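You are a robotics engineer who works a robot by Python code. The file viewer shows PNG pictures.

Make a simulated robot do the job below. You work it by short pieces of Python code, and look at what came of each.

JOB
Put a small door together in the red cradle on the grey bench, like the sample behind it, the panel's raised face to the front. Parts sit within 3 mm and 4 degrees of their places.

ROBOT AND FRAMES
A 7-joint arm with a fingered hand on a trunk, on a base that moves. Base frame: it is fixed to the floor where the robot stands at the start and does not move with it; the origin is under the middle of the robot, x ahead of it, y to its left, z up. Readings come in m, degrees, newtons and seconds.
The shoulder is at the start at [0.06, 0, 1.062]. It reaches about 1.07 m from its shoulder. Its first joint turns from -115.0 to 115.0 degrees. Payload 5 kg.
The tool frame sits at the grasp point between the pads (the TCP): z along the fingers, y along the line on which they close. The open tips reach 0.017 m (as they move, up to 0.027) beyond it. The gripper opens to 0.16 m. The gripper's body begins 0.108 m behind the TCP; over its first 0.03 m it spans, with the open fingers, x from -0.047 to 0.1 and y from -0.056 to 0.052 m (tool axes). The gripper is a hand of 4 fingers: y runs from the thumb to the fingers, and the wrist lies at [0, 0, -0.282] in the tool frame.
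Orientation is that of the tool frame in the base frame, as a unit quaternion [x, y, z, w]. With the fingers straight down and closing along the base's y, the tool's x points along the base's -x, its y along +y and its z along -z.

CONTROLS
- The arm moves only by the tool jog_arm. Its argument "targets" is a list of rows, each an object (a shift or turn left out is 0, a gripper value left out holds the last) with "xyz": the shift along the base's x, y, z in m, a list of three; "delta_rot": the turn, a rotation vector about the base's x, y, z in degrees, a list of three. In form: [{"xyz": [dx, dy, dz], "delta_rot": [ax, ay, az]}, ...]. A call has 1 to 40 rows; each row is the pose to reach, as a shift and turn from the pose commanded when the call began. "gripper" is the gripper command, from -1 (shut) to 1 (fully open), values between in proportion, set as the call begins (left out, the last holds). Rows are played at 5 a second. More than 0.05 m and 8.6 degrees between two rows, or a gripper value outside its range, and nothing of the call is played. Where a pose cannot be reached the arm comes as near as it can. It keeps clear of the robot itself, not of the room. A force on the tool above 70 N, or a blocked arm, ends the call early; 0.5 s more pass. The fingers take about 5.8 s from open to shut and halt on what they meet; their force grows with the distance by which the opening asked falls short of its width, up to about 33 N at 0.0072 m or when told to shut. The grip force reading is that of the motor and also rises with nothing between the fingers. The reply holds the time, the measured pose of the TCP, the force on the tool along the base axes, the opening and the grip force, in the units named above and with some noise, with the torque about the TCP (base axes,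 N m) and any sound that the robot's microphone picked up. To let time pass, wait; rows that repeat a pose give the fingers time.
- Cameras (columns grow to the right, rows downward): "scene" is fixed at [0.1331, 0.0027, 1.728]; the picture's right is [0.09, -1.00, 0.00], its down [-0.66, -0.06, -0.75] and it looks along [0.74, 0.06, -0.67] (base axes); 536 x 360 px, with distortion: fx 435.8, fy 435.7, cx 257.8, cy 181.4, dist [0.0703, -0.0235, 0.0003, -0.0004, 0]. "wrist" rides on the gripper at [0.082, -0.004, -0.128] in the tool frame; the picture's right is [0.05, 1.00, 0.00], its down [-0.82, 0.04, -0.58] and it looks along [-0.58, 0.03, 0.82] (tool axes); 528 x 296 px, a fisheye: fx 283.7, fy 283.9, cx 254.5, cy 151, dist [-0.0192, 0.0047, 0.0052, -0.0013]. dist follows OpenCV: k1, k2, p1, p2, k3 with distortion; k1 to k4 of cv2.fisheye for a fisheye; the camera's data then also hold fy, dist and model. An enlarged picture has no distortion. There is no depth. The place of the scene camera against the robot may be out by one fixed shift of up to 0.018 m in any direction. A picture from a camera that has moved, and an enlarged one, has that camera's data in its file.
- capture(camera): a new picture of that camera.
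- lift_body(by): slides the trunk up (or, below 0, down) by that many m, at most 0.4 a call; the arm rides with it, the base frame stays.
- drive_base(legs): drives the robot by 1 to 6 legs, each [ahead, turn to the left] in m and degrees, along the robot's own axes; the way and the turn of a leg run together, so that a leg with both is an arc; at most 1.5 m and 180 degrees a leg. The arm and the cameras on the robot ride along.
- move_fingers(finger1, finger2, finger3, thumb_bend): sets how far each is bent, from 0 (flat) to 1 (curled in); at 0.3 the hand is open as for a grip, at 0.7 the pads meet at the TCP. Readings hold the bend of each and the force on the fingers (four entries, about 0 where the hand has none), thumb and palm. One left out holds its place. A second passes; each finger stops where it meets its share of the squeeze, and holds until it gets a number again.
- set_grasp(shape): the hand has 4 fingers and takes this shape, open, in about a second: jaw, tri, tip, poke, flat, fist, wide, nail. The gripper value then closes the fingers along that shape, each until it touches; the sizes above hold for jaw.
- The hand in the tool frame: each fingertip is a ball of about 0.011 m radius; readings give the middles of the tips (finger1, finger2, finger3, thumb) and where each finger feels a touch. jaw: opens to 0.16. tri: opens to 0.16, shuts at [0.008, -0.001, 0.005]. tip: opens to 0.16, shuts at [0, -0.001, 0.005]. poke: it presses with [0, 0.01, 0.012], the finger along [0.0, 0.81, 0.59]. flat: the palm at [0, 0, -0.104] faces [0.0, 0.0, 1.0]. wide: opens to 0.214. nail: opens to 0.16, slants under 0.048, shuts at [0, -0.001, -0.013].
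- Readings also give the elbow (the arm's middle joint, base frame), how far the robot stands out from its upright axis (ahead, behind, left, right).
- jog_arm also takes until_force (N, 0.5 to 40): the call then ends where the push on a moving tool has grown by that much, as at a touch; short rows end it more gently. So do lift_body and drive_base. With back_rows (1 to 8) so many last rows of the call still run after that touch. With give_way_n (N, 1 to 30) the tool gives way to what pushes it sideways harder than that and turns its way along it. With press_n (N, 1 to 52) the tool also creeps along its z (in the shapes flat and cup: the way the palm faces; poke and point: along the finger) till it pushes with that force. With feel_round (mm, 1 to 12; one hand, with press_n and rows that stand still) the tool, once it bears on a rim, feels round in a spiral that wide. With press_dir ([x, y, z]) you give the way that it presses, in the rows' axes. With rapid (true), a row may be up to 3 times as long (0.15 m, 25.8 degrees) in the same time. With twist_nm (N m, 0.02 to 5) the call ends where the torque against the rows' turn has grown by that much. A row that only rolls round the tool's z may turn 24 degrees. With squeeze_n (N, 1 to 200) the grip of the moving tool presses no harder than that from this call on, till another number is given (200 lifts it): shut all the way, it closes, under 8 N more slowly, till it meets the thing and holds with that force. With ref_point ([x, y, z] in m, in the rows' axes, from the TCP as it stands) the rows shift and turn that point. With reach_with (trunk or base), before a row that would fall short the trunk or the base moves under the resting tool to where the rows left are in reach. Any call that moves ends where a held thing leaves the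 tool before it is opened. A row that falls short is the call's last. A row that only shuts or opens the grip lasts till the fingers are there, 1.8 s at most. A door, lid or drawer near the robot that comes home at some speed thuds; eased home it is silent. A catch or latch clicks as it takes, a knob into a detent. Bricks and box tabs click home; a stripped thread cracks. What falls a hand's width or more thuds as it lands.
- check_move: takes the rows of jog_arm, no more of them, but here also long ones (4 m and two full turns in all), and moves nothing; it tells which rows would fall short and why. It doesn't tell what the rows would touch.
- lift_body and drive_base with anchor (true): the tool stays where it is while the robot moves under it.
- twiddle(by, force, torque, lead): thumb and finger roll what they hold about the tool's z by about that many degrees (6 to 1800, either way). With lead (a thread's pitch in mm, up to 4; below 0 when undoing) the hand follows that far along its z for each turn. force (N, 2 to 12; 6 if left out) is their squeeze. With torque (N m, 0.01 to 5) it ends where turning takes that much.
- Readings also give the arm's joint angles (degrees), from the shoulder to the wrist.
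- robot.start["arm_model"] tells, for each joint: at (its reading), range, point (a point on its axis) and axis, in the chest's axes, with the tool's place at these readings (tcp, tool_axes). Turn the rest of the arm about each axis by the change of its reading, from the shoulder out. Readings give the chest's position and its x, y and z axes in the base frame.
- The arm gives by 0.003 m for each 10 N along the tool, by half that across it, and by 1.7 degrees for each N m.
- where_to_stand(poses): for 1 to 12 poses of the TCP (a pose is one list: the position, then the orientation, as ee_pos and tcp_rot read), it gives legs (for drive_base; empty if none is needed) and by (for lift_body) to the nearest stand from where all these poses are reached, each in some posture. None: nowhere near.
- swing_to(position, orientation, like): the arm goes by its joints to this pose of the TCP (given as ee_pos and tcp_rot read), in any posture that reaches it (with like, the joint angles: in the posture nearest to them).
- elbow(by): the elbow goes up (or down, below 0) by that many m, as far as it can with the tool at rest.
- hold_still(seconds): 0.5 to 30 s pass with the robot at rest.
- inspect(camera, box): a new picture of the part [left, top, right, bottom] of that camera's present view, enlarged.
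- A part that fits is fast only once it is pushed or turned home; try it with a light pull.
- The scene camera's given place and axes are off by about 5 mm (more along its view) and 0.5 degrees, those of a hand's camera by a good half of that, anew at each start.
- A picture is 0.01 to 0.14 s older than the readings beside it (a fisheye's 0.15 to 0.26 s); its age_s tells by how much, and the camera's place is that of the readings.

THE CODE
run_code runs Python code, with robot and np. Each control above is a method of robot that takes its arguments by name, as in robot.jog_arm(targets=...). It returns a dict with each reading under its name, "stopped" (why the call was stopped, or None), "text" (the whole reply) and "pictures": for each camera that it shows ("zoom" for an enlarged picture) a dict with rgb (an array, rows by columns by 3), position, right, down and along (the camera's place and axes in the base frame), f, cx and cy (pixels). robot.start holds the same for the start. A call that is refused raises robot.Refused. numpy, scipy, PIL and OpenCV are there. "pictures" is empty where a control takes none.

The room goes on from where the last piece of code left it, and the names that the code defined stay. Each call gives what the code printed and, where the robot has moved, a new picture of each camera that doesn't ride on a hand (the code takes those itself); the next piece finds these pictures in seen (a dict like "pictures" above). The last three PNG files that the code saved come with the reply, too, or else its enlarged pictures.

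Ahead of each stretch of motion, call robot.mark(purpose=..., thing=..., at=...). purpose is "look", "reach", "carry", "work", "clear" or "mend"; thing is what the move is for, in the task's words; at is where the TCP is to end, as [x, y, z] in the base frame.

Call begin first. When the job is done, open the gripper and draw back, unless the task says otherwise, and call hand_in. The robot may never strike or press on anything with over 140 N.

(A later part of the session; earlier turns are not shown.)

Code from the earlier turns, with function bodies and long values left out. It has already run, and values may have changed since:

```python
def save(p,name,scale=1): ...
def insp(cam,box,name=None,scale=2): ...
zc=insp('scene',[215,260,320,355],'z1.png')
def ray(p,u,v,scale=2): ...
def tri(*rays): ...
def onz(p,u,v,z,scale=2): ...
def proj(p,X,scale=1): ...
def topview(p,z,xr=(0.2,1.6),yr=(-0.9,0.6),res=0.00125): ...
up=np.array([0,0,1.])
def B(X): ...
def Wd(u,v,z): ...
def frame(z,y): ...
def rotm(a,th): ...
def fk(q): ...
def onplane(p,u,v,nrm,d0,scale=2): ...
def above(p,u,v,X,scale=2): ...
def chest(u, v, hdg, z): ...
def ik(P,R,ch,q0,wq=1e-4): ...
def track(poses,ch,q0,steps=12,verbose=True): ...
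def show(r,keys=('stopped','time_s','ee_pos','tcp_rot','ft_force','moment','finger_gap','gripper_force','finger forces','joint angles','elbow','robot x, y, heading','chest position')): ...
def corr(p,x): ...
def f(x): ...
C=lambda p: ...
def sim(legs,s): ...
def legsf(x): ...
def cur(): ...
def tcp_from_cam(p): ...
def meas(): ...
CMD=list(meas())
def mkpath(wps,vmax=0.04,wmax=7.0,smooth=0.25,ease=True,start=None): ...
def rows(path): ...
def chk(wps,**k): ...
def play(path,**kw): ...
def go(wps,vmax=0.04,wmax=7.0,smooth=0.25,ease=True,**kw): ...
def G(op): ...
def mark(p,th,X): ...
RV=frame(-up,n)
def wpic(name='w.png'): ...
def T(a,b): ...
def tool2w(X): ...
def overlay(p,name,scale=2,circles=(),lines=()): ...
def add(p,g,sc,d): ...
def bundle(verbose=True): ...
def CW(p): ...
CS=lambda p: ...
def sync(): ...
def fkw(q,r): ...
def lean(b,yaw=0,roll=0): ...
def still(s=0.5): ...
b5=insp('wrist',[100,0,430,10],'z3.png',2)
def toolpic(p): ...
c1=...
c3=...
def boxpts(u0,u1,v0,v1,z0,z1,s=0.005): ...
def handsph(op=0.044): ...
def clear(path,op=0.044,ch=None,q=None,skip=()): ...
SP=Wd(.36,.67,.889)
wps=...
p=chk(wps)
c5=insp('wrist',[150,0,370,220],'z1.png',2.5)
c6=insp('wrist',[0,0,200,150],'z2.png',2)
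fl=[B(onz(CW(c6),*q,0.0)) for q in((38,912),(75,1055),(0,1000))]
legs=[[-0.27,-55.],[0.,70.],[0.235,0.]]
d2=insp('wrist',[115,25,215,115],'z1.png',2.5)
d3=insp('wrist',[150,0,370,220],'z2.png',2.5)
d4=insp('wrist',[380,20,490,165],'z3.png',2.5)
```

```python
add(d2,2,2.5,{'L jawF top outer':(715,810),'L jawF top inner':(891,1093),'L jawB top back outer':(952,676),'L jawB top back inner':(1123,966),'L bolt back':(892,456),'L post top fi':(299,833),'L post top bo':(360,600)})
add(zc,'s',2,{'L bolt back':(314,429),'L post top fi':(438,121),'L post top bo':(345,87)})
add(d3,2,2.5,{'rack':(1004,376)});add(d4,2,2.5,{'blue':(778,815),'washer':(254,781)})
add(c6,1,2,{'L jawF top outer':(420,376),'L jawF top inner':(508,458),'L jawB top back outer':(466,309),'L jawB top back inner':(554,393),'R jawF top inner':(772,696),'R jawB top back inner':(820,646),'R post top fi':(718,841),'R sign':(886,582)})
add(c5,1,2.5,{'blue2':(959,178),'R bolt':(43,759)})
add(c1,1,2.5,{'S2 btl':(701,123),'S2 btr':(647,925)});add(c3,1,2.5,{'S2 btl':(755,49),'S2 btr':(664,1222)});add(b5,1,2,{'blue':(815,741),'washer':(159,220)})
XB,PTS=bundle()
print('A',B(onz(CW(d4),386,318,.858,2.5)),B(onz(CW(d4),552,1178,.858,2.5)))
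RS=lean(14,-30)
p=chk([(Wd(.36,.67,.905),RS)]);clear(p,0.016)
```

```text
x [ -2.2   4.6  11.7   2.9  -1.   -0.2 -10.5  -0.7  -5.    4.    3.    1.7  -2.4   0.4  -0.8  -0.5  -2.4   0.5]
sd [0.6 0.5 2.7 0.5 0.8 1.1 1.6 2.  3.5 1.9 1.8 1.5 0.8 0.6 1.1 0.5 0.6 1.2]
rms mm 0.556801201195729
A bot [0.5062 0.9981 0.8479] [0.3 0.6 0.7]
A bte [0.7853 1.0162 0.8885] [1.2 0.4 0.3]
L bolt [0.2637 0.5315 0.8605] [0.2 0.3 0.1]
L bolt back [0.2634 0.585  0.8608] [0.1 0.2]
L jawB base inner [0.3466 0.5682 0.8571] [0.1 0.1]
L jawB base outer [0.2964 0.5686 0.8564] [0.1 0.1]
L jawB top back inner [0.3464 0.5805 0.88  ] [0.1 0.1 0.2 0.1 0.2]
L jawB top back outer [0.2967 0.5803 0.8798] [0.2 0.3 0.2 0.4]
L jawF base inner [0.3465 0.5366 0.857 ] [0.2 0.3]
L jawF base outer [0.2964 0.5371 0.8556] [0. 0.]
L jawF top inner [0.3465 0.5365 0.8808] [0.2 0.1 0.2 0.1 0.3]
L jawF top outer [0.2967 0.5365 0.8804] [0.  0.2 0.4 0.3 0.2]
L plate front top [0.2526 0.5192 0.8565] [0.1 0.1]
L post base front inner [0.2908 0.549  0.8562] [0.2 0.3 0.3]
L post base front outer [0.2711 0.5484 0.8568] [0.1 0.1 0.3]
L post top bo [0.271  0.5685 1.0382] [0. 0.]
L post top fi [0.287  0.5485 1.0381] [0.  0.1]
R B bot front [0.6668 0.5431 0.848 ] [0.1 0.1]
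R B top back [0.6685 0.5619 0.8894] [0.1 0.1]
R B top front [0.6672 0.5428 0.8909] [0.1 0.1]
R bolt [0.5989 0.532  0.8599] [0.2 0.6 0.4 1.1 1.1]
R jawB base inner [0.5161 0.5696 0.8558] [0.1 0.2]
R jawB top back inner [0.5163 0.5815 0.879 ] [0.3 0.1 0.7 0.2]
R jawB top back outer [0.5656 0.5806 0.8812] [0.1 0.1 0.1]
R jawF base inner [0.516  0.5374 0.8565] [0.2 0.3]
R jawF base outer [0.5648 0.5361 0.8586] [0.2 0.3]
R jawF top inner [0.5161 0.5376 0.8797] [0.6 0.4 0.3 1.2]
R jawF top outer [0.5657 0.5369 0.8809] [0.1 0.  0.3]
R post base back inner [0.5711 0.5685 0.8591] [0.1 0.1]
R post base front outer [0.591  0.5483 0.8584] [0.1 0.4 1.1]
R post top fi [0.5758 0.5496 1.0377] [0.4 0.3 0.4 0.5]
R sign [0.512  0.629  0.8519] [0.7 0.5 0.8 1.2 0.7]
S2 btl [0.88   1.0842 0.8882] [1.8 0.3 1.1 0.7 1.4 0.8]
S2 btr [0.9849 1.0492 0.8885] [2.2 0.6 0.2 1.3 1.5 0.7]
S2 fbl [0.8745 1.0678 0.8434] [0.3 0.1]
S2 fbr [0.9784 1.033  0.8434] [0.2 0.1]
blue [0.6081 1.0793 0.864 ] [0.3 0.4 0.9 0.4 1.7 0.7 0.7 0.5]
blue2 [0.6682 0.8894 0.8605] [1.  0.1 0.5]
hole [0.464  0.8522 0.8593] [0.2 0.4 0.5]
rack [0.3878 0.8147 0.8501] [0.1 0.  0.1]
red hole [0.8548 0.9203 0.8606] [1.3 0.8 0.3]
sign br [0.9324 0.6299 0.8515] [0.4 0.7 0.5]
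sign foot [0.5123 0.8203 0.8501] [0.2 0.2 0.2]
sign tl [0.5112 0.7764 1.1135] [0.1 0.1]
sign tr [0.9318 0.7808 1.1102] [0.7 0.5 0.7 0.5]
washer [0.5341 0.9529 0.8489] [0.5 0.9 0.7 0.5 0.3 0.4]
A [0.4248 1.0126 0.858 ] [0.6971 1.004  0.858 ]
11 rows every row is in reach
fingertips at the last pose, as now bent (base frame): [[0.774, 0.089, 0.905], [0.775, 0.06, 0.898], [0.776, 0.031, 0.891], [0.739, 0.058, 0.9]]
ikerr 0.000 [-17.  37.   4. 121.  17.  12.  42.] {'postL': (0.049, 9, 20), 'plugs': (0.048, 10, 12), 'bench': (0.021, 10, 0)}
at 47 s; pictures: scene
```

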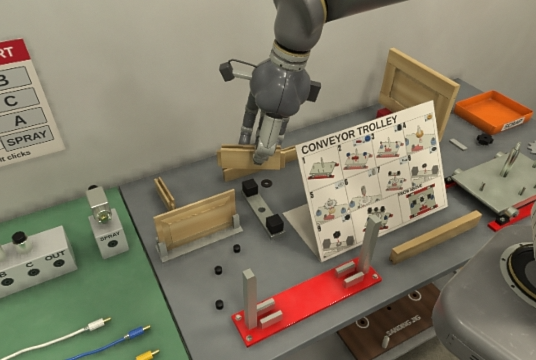

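```python
XB=np.array([-1.9,3.8,1.0,2.7,-0.6,-0.8,-11.0,-1.5,5.3,3.8,2.9,2.5])/1000
r=play(p);sync()
r=go([(Wd(.36,.67,.878),RS)],vmax=0.003,ease=False,until_force=3)
still()
e1=insp('wrist',[150,0,370,220],'z1.png',2.5)
e2=insp('scene',[215,190,335,290],'z2.png',2.5)
```

```text
{'stopped': None, 'time_s': 49.8, 'finger_gap': 0.0151, 'gripper_force': 33.3, 'bend': [0.68, 0.68, 0.68, 0.65], 'finger forces': [9.5, 10.3, 9.6, 0.0, 29.1, 0.1], 'fingertips': [[0.03, 0.0148, 0.0059], [0.0004, 0.015, 0.0064], [-0.0303, 0.0151, 0.0054], [-0.0006, -0.0213, 0.0036]], 'touch': [[0.0294, 0.0077, 0.0051], [-0.0001, 0.0074, 0.0054], [-0.0305, 0.0075, 0.0063], [0.0003, -0.0109, 0.0041]], 'joint angles': [-17.6, 36.7, 3.6, 121.0, 18.2, 12.0, 41.0], "joints allow a turn about the tool's z of": [190.0, -290.0]}
F [-0.2 -0.3 -0.8] M [ 0.02 -0.01 -0.01] elbow [0.535 0.491 1.526] chest [0.691 0.209 1.239]
TCP [0.3609 0.67   0.9023] err mm [ 0.9 -0.  -2.7] deg [ 0.03 -0.06 -0.18]
{'stopped': "stopped in row 7: the force on the tool changed by as much as was asked; the commanded pose now lies on the row's line, as far along as the tool got", 'time_s': 51.7, 'finger_gap': 0.0151, 'gripper_force': 32.8, 'bend': [0.68, 0.68, 0.68, 0.65], 'finger forces': [9.6, 10.3, 9.9, 0.1, 29.8, 0.1], 'fingertips': [[0.03, 0.0148, 0.0059], [0.0004, 0.015, 0.0064], [-0.0303, 0.0151, 0.0054], [-0.0006, -0.0213, 0.0036]], 'touch': [[0.0304, 0.0084, 0.0053], [-0.0002, 0.0073, 0.0044], [-0.0301, 0.007, 0.0056], [-0.0002, -0.0113, 0.0045]], 'joint angles': [-16.8, 38.8, 4.6, 120.5, 18.6, 10.2, 40.6], "joints allow a turn about the tool's z of": [190.0, -290.0], 'stopped in row 7': "the force on the tool changed by as much as was asked; the commanded pose now lies on the row's line, as far along as the tool got"}
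F [0.2 0.1 0. ] M [0.01 0.04 0.03] elbow [0.536 0.502 1.517] chest [0.691 0.209 1.239]
TCP [0.3596 0.6692 0.8896] err mm [-0.4 -0.8 11.6] deg [-0.   -0.05  0.43]
t 52.2 F [0.38 0.23 0.9 ] M [ 0.    0.   -0.04] gap 0.0151 [9.5, 10.3, 10.0, 0.0, 29.8, 0.0] TCP [0.3597 0.6692 0.8896]
at 52 s; pictures: scene, z1.png, z2.png
```

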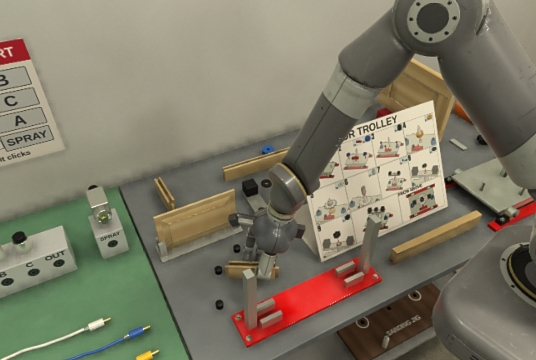

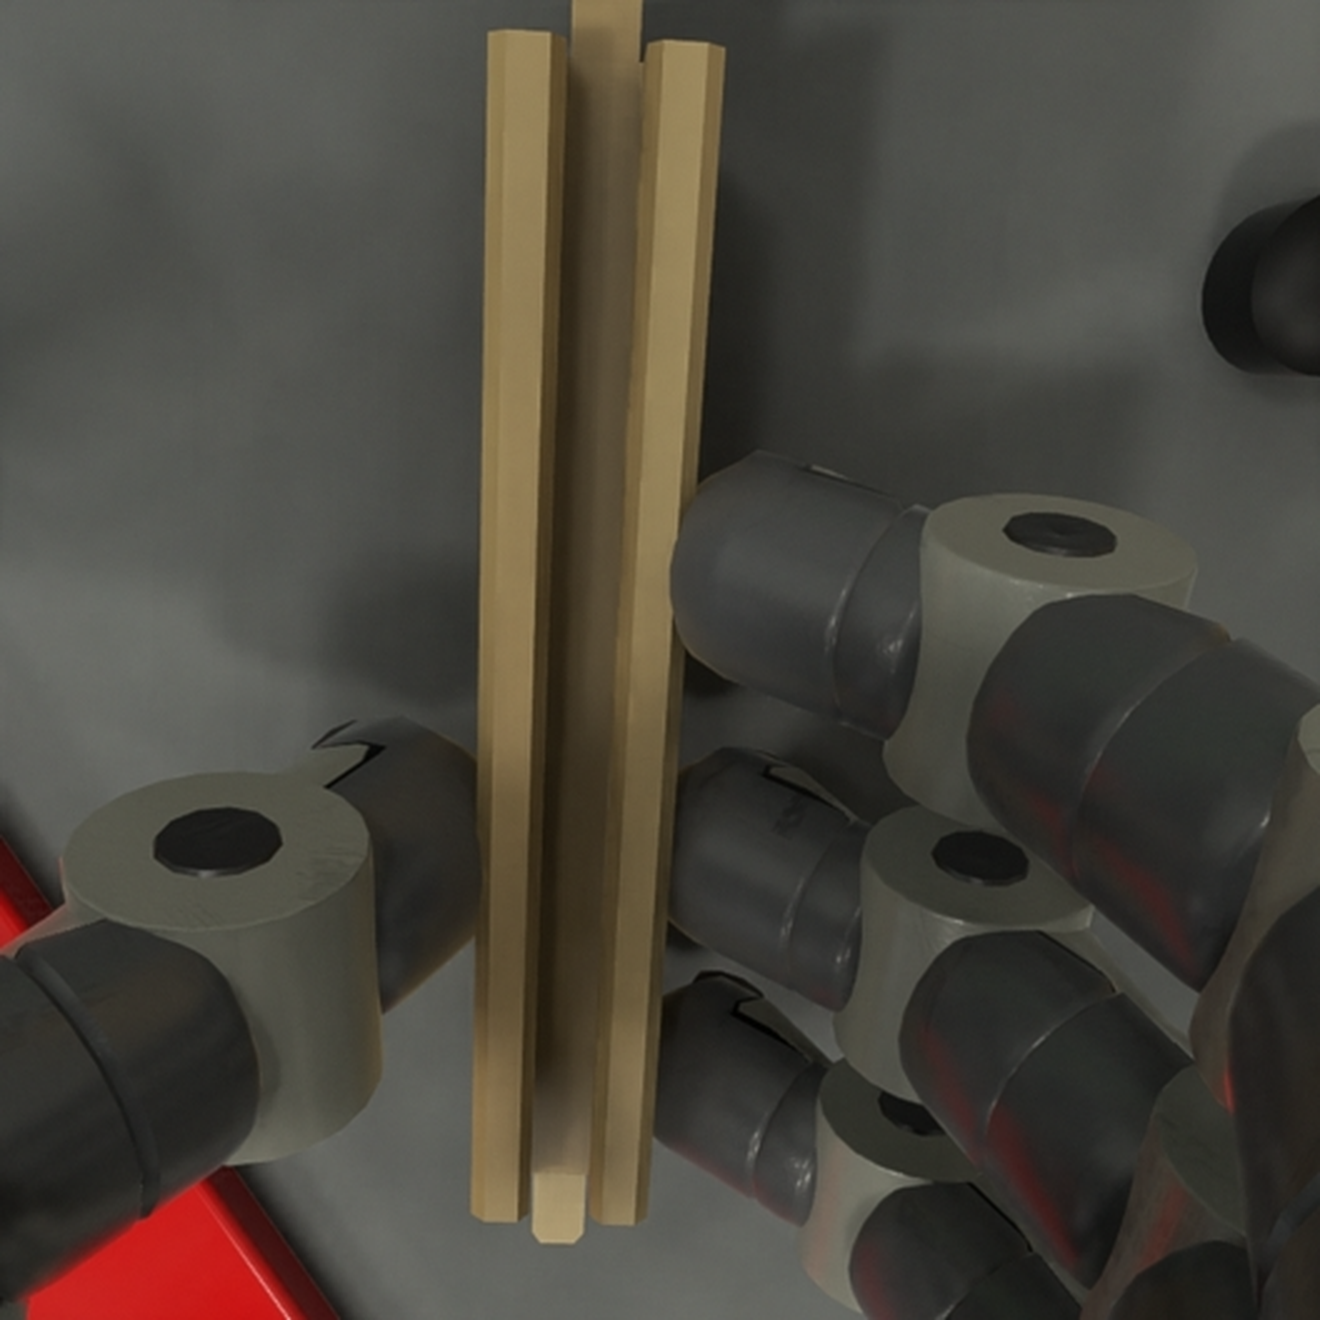

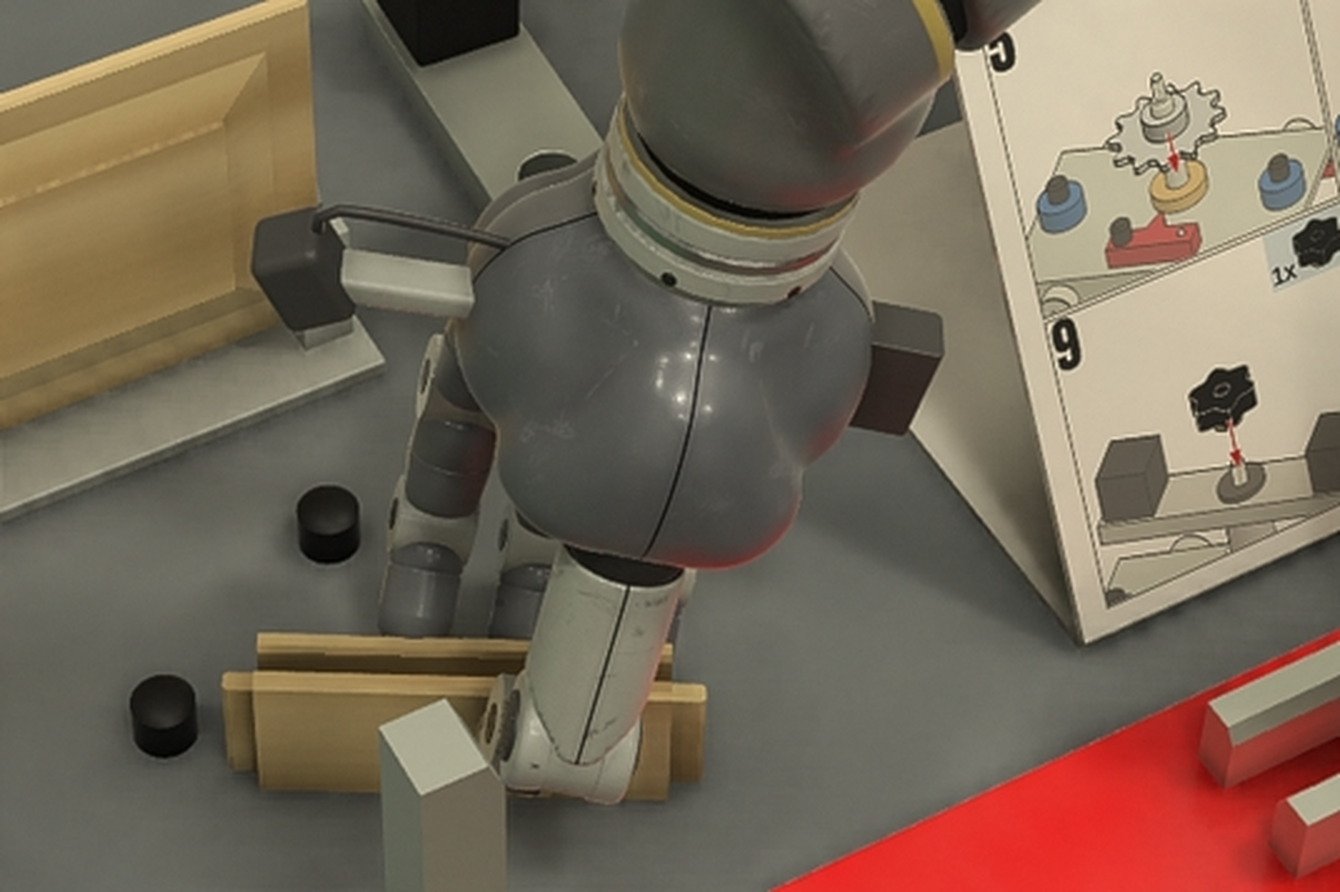

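```python
SET2=list(meas());sync()
mark('clear','right stile of the door',CMD[0]+up*0.1)
r=play([tuple(CMD)],gripper=G(0.044));still();sync()
e3=insp('wrist',[150,0,370,220],'z1.png',2.5)
print('A',B(onz(CW(d4),386,318,.857,2.5)),B(onz(CW(d4),552,1178,.857,2.5)))
RA=lean(0,-1.5)
wps=[(CMD[0]+up*.06,CMD[1]),(Wd(.37,.71,1.06),lean(5,-20)),(Wd(.39,.87,1.08),lean(0,-8)),(Wd(.49,.98,1.04),RA),(Wd(.566,1.021,.97),RA)]
p=chk(wps);clear(p)
```

```text
{'stopped': None, 'time_s': 53.4, 'mean force': [0.0, 0.12, 0.66], 'finger_gap': 0.0442, 'gripper_force': 0.0, 'bend': [0.59, 0.59, 0.59, 0.59], 'finger forces': [0.0, 0.0, 0.0, 0.0, 0.0, 0.0], 'fingertips': [[0.0302, 0.0319, 0.0061], [-0.0002, 0.0315, 0.0064], [-0.0301, 0.0312, 0.006], [0.0, -0.0357, 0.0034]], 'joint angles': [-16.7, 38.8, 4.6, 120.5, 18.6, 10.2, 40.6], "joints allow a turn about the tool's z of": [190.0, -290.0]}
F [-0.6  0.9 -0.2] M [0.01 0.02 0.02] elbow [0.534 0.501 1.518] chest [0.691 0.209 1.239]
TCP [0.3598 0.6692 0.8894] err mm [ 0.2 -0.1 -0.2] deg [-0.03 -0.01 -0.01]
t 54.0 F [-0.41 -0.09 -0.6 ] M [-0.005 -0.008  0.   ] gap 0.0447 [0.0, 0.1, 0.0, 0.1, 0.1, 0.1] TCP [0.3597 0.6693 0.8894]
A [0.4285 1.0183 0.857 ] [0.707  1.0096 0.857 ]
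20 rows every row is in reach
fingertips at the last pose, as now bent (base frame): [[1.179, 0.117, 0.965], [1.195, 0.091, 0.965], [1.211, 0.066, 0.965], [1.137, 0.057, 0.967]]
ikerr 0.000 [  4.  70.  -5.  39. -20.  85. -16.] {'postL': (0.043, 0, 20), 'panel': (0.057, 8, 6), 'cubes': (0.051, 0, 2), 'plugs': (0.032, 0, 12), 'wall': (0.05, 19, 15), 'bench': (0.01, 0, 0)}
at 54 s; pictures: scene, z1.png
```

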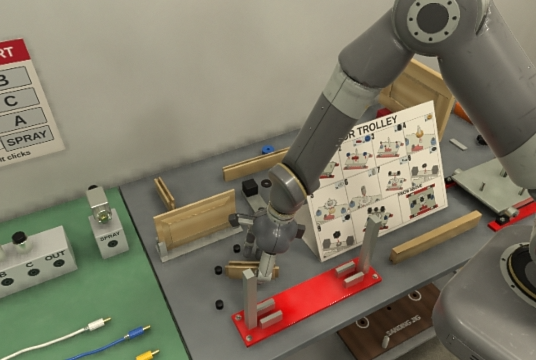

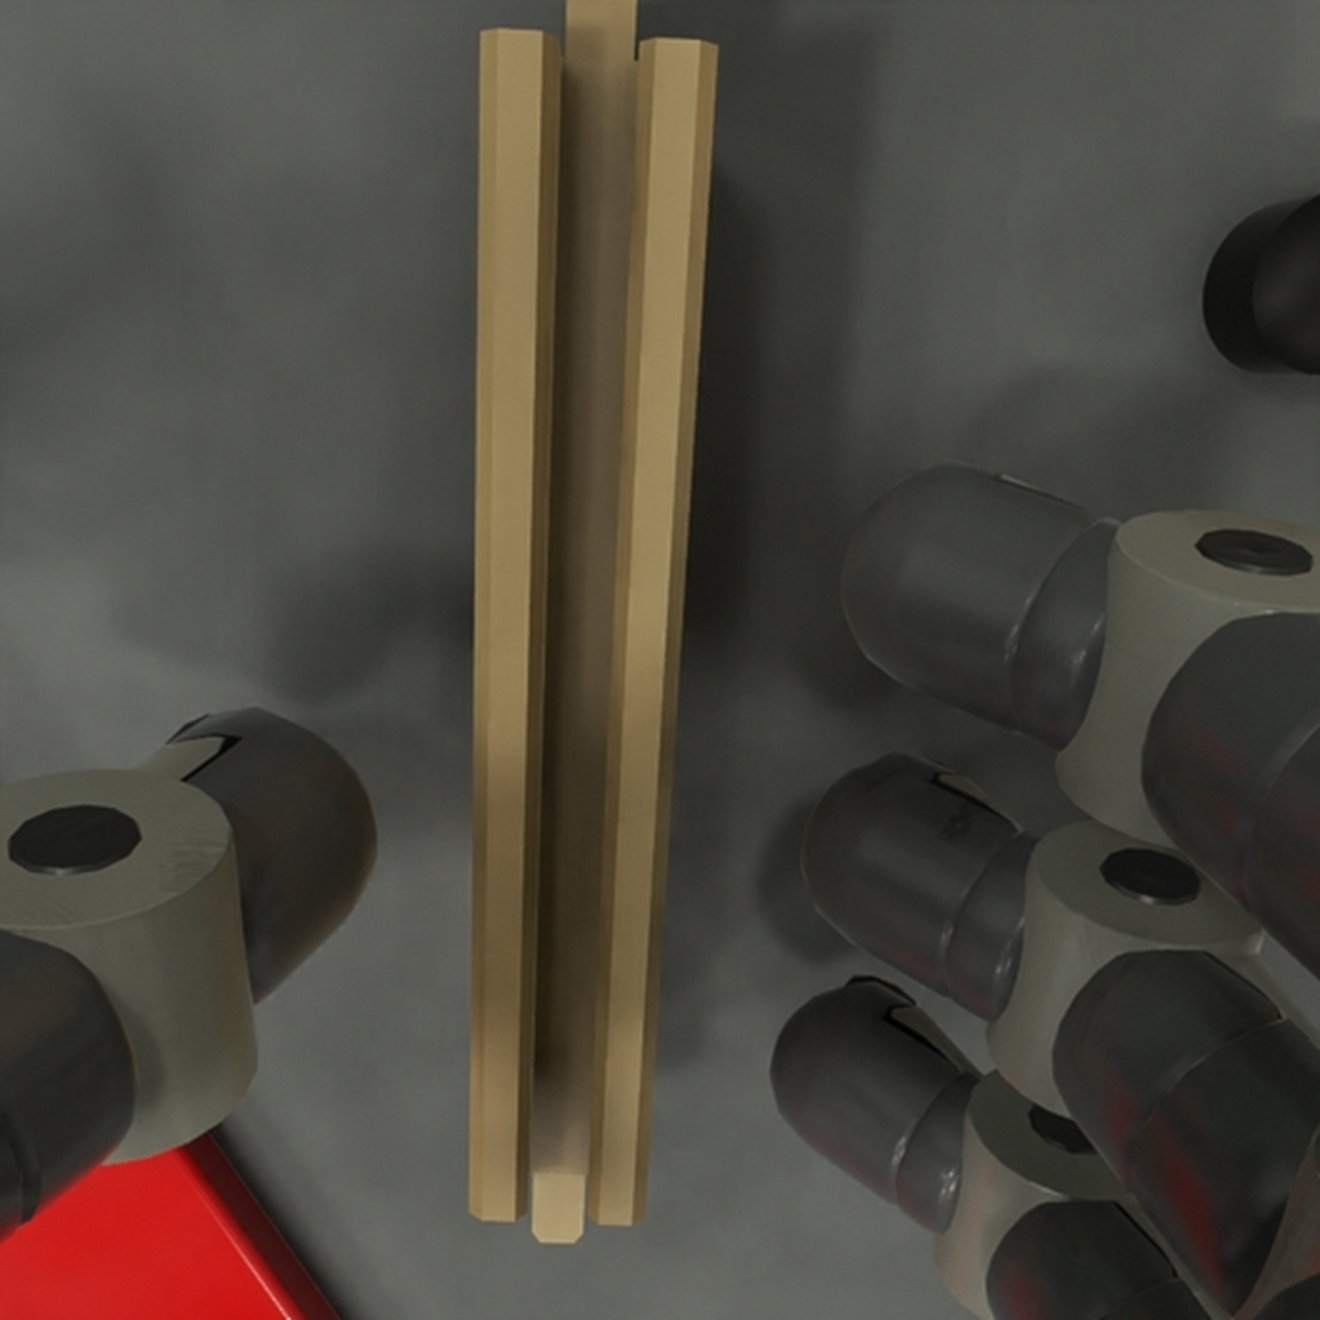

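```python
mark('reach','bottom rail of the door',Wd(.566,1.021,.888))
r=play(p);still();sync()
f1=insp('wrist',[215,160,285,225],'z1.png',2)
f2=insp('wrist',[100,0,430,10],'z2.png',2.5)
```

```text
{'stopped': None, 'time_s': 58.3, 'finger_gap': 0.0447, 'gripper_force': 0.1, 'bend': [0.59, 0.59, 0.59, 0.59], 'finger forces': [0.0, 0.0, 0.0, 0.0, 0.1, 0.0], 'fingertips': [[0.0302, 0.0319, 0.0061], [-0.0002, 0.0315, 0.0064], [-0.0304, 0.033, 0.0058], [0.0, -0.0357, 0.0034]], 'joint angles': [4.0, 69.5, -5.8, 39.0, -18.7, 84.9, -16.6], "joints allow a turn about the tool's z of": [200.0, -160.0]}
F [ 0.7 -0.8  0.1] M [ 0.02 -0.02  0.  ] elbow [0.614 0.64  1.339] chest [0.691 0.209 1.239]
TCP [0.5672 1.0217 0.9694] err mm [ 1.2  0.7 -0.6] deg [ 0.13  0.27 -0.34]
t 58.8 F [ 0.47 -0.19 -0.1 ] M [0.019 0.011 0.01 ] gap 0.0447 [0.1, 0.0, 0.0, 0.0, 0.0, 0.0] TCP [0.567  1.0219 0.9697]
at 59 s; pictures: scene, z1.png, z2.png
```

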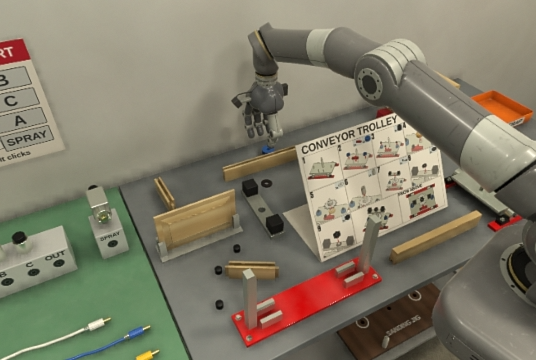

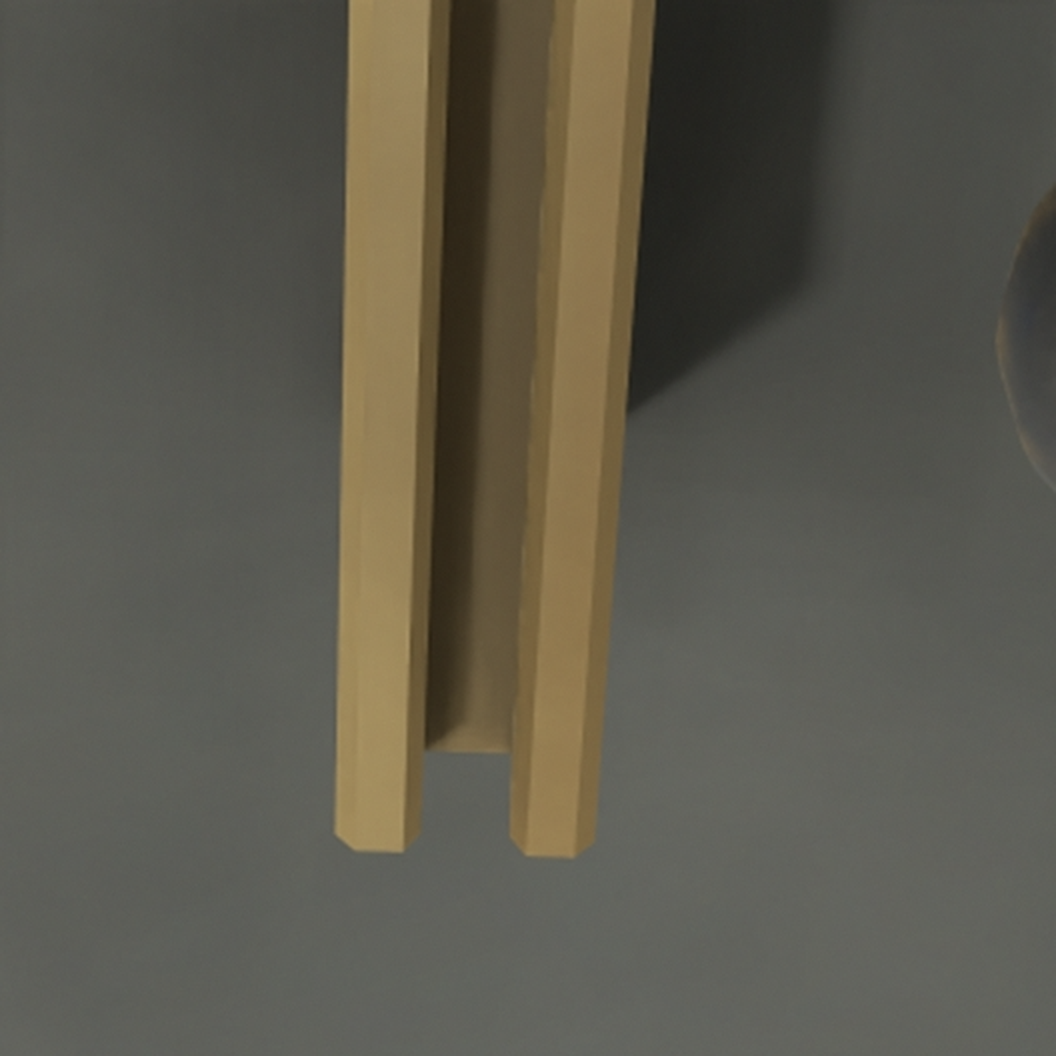

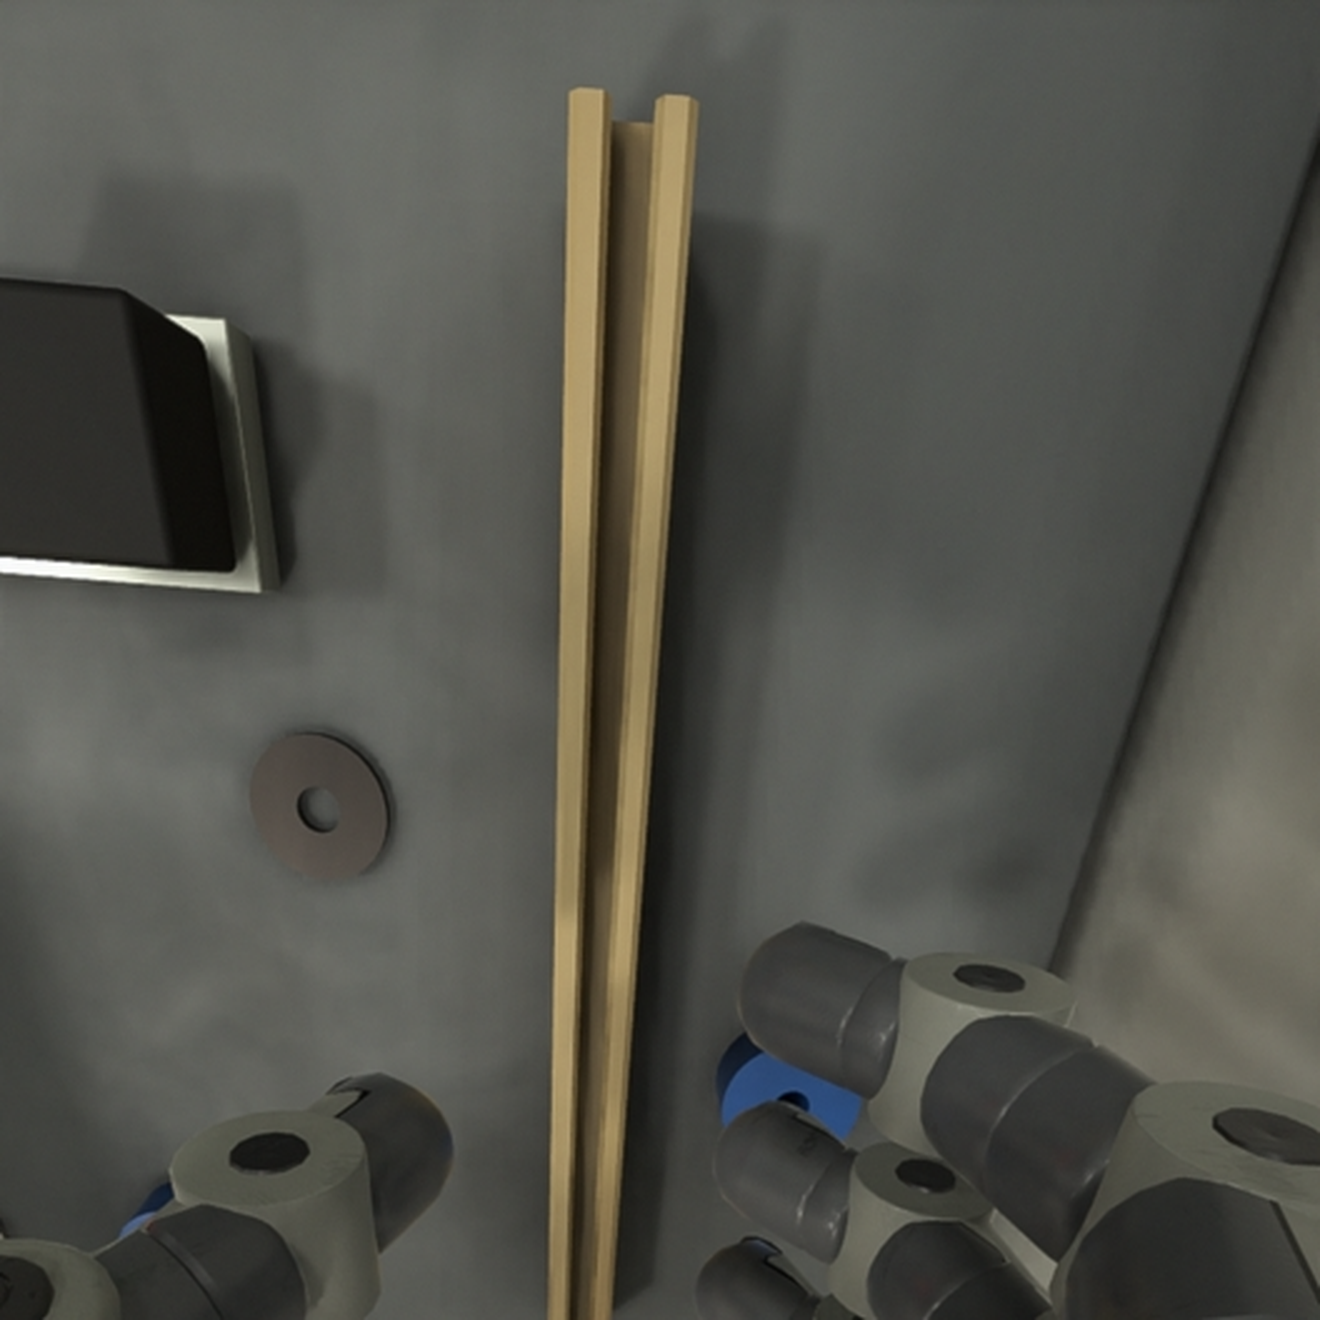

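```python
for z in (0.895,0.898,0.901):
    X=np.array([onz(CW(f2),569,94,z,2.5),onz(CW(f2),698,102,z,2.5),onz(CW(f1),335,834,z),onz(CW(f1),596,842,z)]);Xb=B(X)
    d=Xb[2:].mean(0)-Xb[:2].mean(0);print(z,'mid',Xb.mean(0),'len',np.linalg.norm(d),'yaw',np.degrees(np.arctan2(d[1],d[0])),'th',Xb[1,1]-Xb[0,1],Xb[3,1]-Xb[2,1])
P,R=tcp_from_cam(e1)
for z in (0.897,0.9):
    X=np.array([onz(CW(e1),*q,z,2.5) for q in((488,36),(725,47),(471,1213),(649,1217))]);print(R.inv().apply(X-P),np.linalg.norm(X[:2].mean(0)-X[2:].mean(0)))
print('wall',B(onz(CW(f2),1319,135,.856,2.5)),B(onz(CW(f2),1055,965,.856,2.5)),'washer',B(onz(CW(f2),318,808,.859,2.5)))
```

```text
0.895 mid [0.5694 1.0232 0.895 ] len 0.28498025015867806 yaw -1.584751309557097 th 0.019298333699901526 0.0194873335641097
0.898 mid [0.5681 1.0233 0.898 ] len 0.28074795577661255 yaw -1.5847513095571122 th 0.019011730578261332 0.01919792357054373
0.901 mid [0.5669 1.0233 0.901 ] len 0.27651566139454714 yaw -1.5847513095570807 th 0.018725127456620916 0.01890851357697798
[[ 0.0712 -0.011   0.0101]
 [ 0.0714  0.0083  0.0101]
 [-0.0372 -0.0109 -0.0169]
 [-0.0369  0.0087 -0.0168]] 0.1116478463662549
[[ 0.0714 -0.0108  0.007 ]
 [ 0.0716  0.0081  0.0071]
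 [-0.0346 -0.0106 -0.0193]
 [-0.0343  0.0085 -0.0192]] 0.10916994795903166
wall [0.4169 1.1522 0.856 ] [0.5708 1.1532 0.856 ] washer [0.5334 0.953  0.859 ]
at 59 s; pictures: none, as the robot has not moved
```

```python
RA=lean(0,-1.6);tg=Wd(.568,1.0245,.887)
p=chk([(tg,RA)],vmax=0.02);clear(p)
r=play(p);still()
f3=insp('wrist',[150,0,370,260],'z1.png',2.5)
```

```text
6 rows every row is in reach
fingertips at the last pose, as now bent (base frame): [[1.182, 0.117, 0.882], [1.197, 0.092, 0.882], [1.214, 0.067, 0.882], [1.14, 0.057, 0.884]]
ikerr 0.000 [  4.  78.  -5.  35. -17.  80. -15.] {'wall': (0.047, 5, 15), 'bench': (0.01, 5, 0)}
{'stopped': None, 'time_s': 60.4, 'finger_gap': 0.0447, 'gripper_force': 0.2, 'bend': [0.59, 0.59, 0.59, 0.59], 'finger forces': [0.0, 0.0, 0.0, 0.0, 0.0, 0.1], 'fingertips': [[0.0302, 0.0319, 0.0061], [-0.0002, 0.0315, 0.0064], [-0.0304, 0.033, 0.0058], [0.0, -0.0357, 0.0034]], 'joint angles': [4.2, 78.0, -5.5, 34.3, -17.4, 80.4, -14.6], "joints allow a turn about the tool's z of": [200.0, -160.0]}
F [ 0.1 -0.3 -1.4] M [-0.03  0.02 -0.02] elbow [0.615 0.653 1.281] chest [0.691 0.21  1.239]
TCP [0.5696 1.0238 0.8856] err mm [ 1.6 -0.7 -1.4] deg [-0.25 -0.25 -0.18]
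t 60.9 F [-0.52 -0.62 -0.2 ] M [0.025 0.02  0.02 ] gap 0.0447 [0.1, 0.1, 0.0, 0.0, 0.0, 0.0] TCP [0.5695 1.0237 0.886 ]
at 61 s; pictures: scene, z1.png
```

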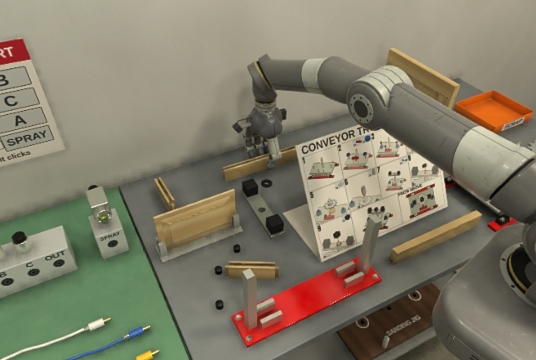

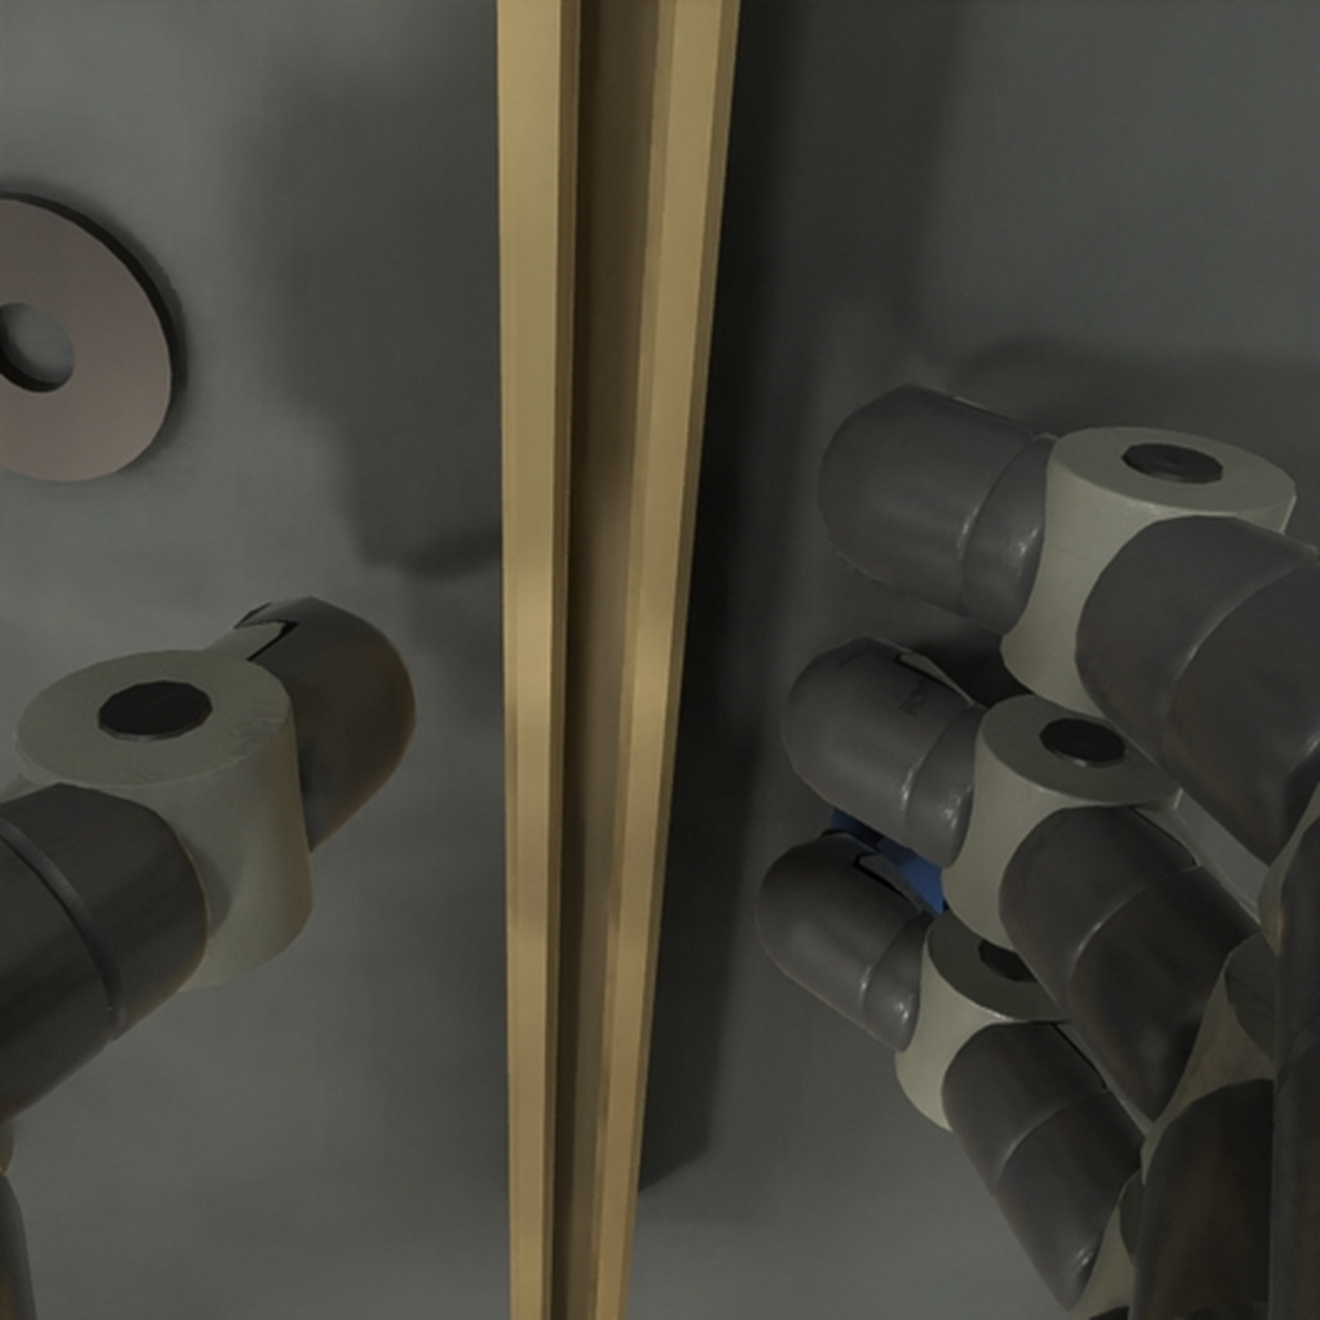

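```python
sync()
r=play([tuple(CMD)],gripper=-1)
GA=meas();sync()
assert 0.013<r['finger_gap']<0.02
wps=[(CMD[0]+up*.06,CMD[1]),(Wd(.54,.98,1.1),RV),(Wd(.50,.87,1.205),RV),(Wd(.45,.68,1.205),RV),(Wd(.431,.56,1.14),RV),(Wd(.431,.56,1.095),RV)]
p=chk(wps);clear(p,.016)
print(np.array([B(P) for P,R in p]).round(3).T)
mark('carry','bottom rail of the door',Wd(.431,.56,.896))
r=play(p);still();sync()
W7=wpic()
g1=insp('wrist',[30,0,500,10],'z1.png',2.5)
g2=insp('scene',[220,170,410,345],'z2.png',2.5)
```

```text
{'stopped': None, 'time_s': 63.1, 'mean force': [0.05, 0.13, -0.21], 'finger_gap': 0.0159, 'gripper_force': 32.8, 'bend': [0.67, 0.67, 0.67, 0.66], 'finger forces': [9.0, 10.2, 10.0, 0.1, 29.3, 0.0], 'fingertips': [[0.0299, 0.0155, 0.006], [0.0003, 0.0164, 0.0064], [-0.0301, 0.0165, 0.0059], [0.0, -0.0195, 0.0036]], 'touch': [[0.0297, 0.0085, 0.0062], [0.0, 0.0084, 0.0053], [-0.0296, 0.0085, 0.0058], [-0.0001, -0.0105, 0.0027]], 'joint angles': [4.2, 78.0, -5.5, 34.3, -17.5, 80.4, -14.5], "joints allow a turn about the tool's z of": [200.0, -160.0]}
F [-0.3  0.1 -0.2] M [-0.01  0.01  0.  ] elbow [0.615 0.652 1.28 ] chest [0.691 0.209 1.239]
TCP [0.5695 1.0239 0.8858] err mm [-0.   0.2 -0.2] deg [ 0.   -0.04  0.02]
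24 rows every row is in reach
fingertips at the last pose, as now bent (base frame): [[0.702, -0.025, 1.091], [0.718, -0.05, 1.091], [0.734, -0.075, 1.091], [0.688, -0.07, 1.094]]
ikerr 0.000 [-24.   5.   3. 129. -15.  54.  26.] {'wall': (0.053, 1, 15), 'bench': (0.013, 0, 12)}
[[0.57  0.569 0.568 0.564 0.56  0.553 0.546 0.538 0.529 0.52  0.51  0.5   0.49  0.48  0.471 0.462 0.454 0.446 0.44  0.436 0.433 0.431 0.431 0.431]
 [1.024 1.024 1.021 1.016 1.009 0.999 0.986 0.969 0.949 0.924 0.895 0.865 0.832 0.795 0.759 0.723 0.687 0.653 0.618 0.592 0.574 0.563 0.56  0.56 ]
 [0.89  0.904 0.927 0.958 0.995 1.032 1.066 1.098 1.127 1.153 1.176 1.192 1.201 1.205 1.205 1.203 1.197 1.186 1.171 1.149 1.128 1.111 1.1   1.095]]
{'stopped': None, 'time_s': 68.4, 'finger_gap': 0.016, 'gripper_force': 32.6, 'bend': [0.67, 0.67, 0.67, 0.66], 'finger forces': [9.7, 10.0, 9.9, 0.0, 29.6, 0.0], 'fingertips': [[0.0299, 0.0155, 0.006], [0.0003, 0.0164, 0.0064], [-0.0301, 0.0165, 0.0059], [0.0, -0.0195, 0.0036]], 'touch': [[0.0296, 0.0089, 0.0051], [0.0, 0.0083, 0.0061], [-0.0297, 0.0083, 0.0057], [-0.0002, -0.0097, 0.0027]], 'joint angles': [-24.2, 4.6, 2.0, 129.0, -14.6, 53.9, 25.9], "joints allow a turn about the tool's z of": [150.0, -200.0]}
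F [ 0.2 -0.1 -1.5] M [-0.03 -0.01  0.01] elbow [0.633 0.323 1.621] chest [0.691 0.209 1.239]
TCP [0.4292 0.561  1.0959] err mm [-1.8  1.   0.9] deg [0.1  0.1  0.17]
t 68.9 F [-0.31  0.44 -1.7 ] M [-0.025  0.016 -0.02 ] gap 0.0159 [9.6, 9.8, 10.6, 0.1, 29.9, 0.0] TCP [0.4291 0.561  1.096 ]
at 69 s; pictures: scene, w.png, z1.png, z2.png
```

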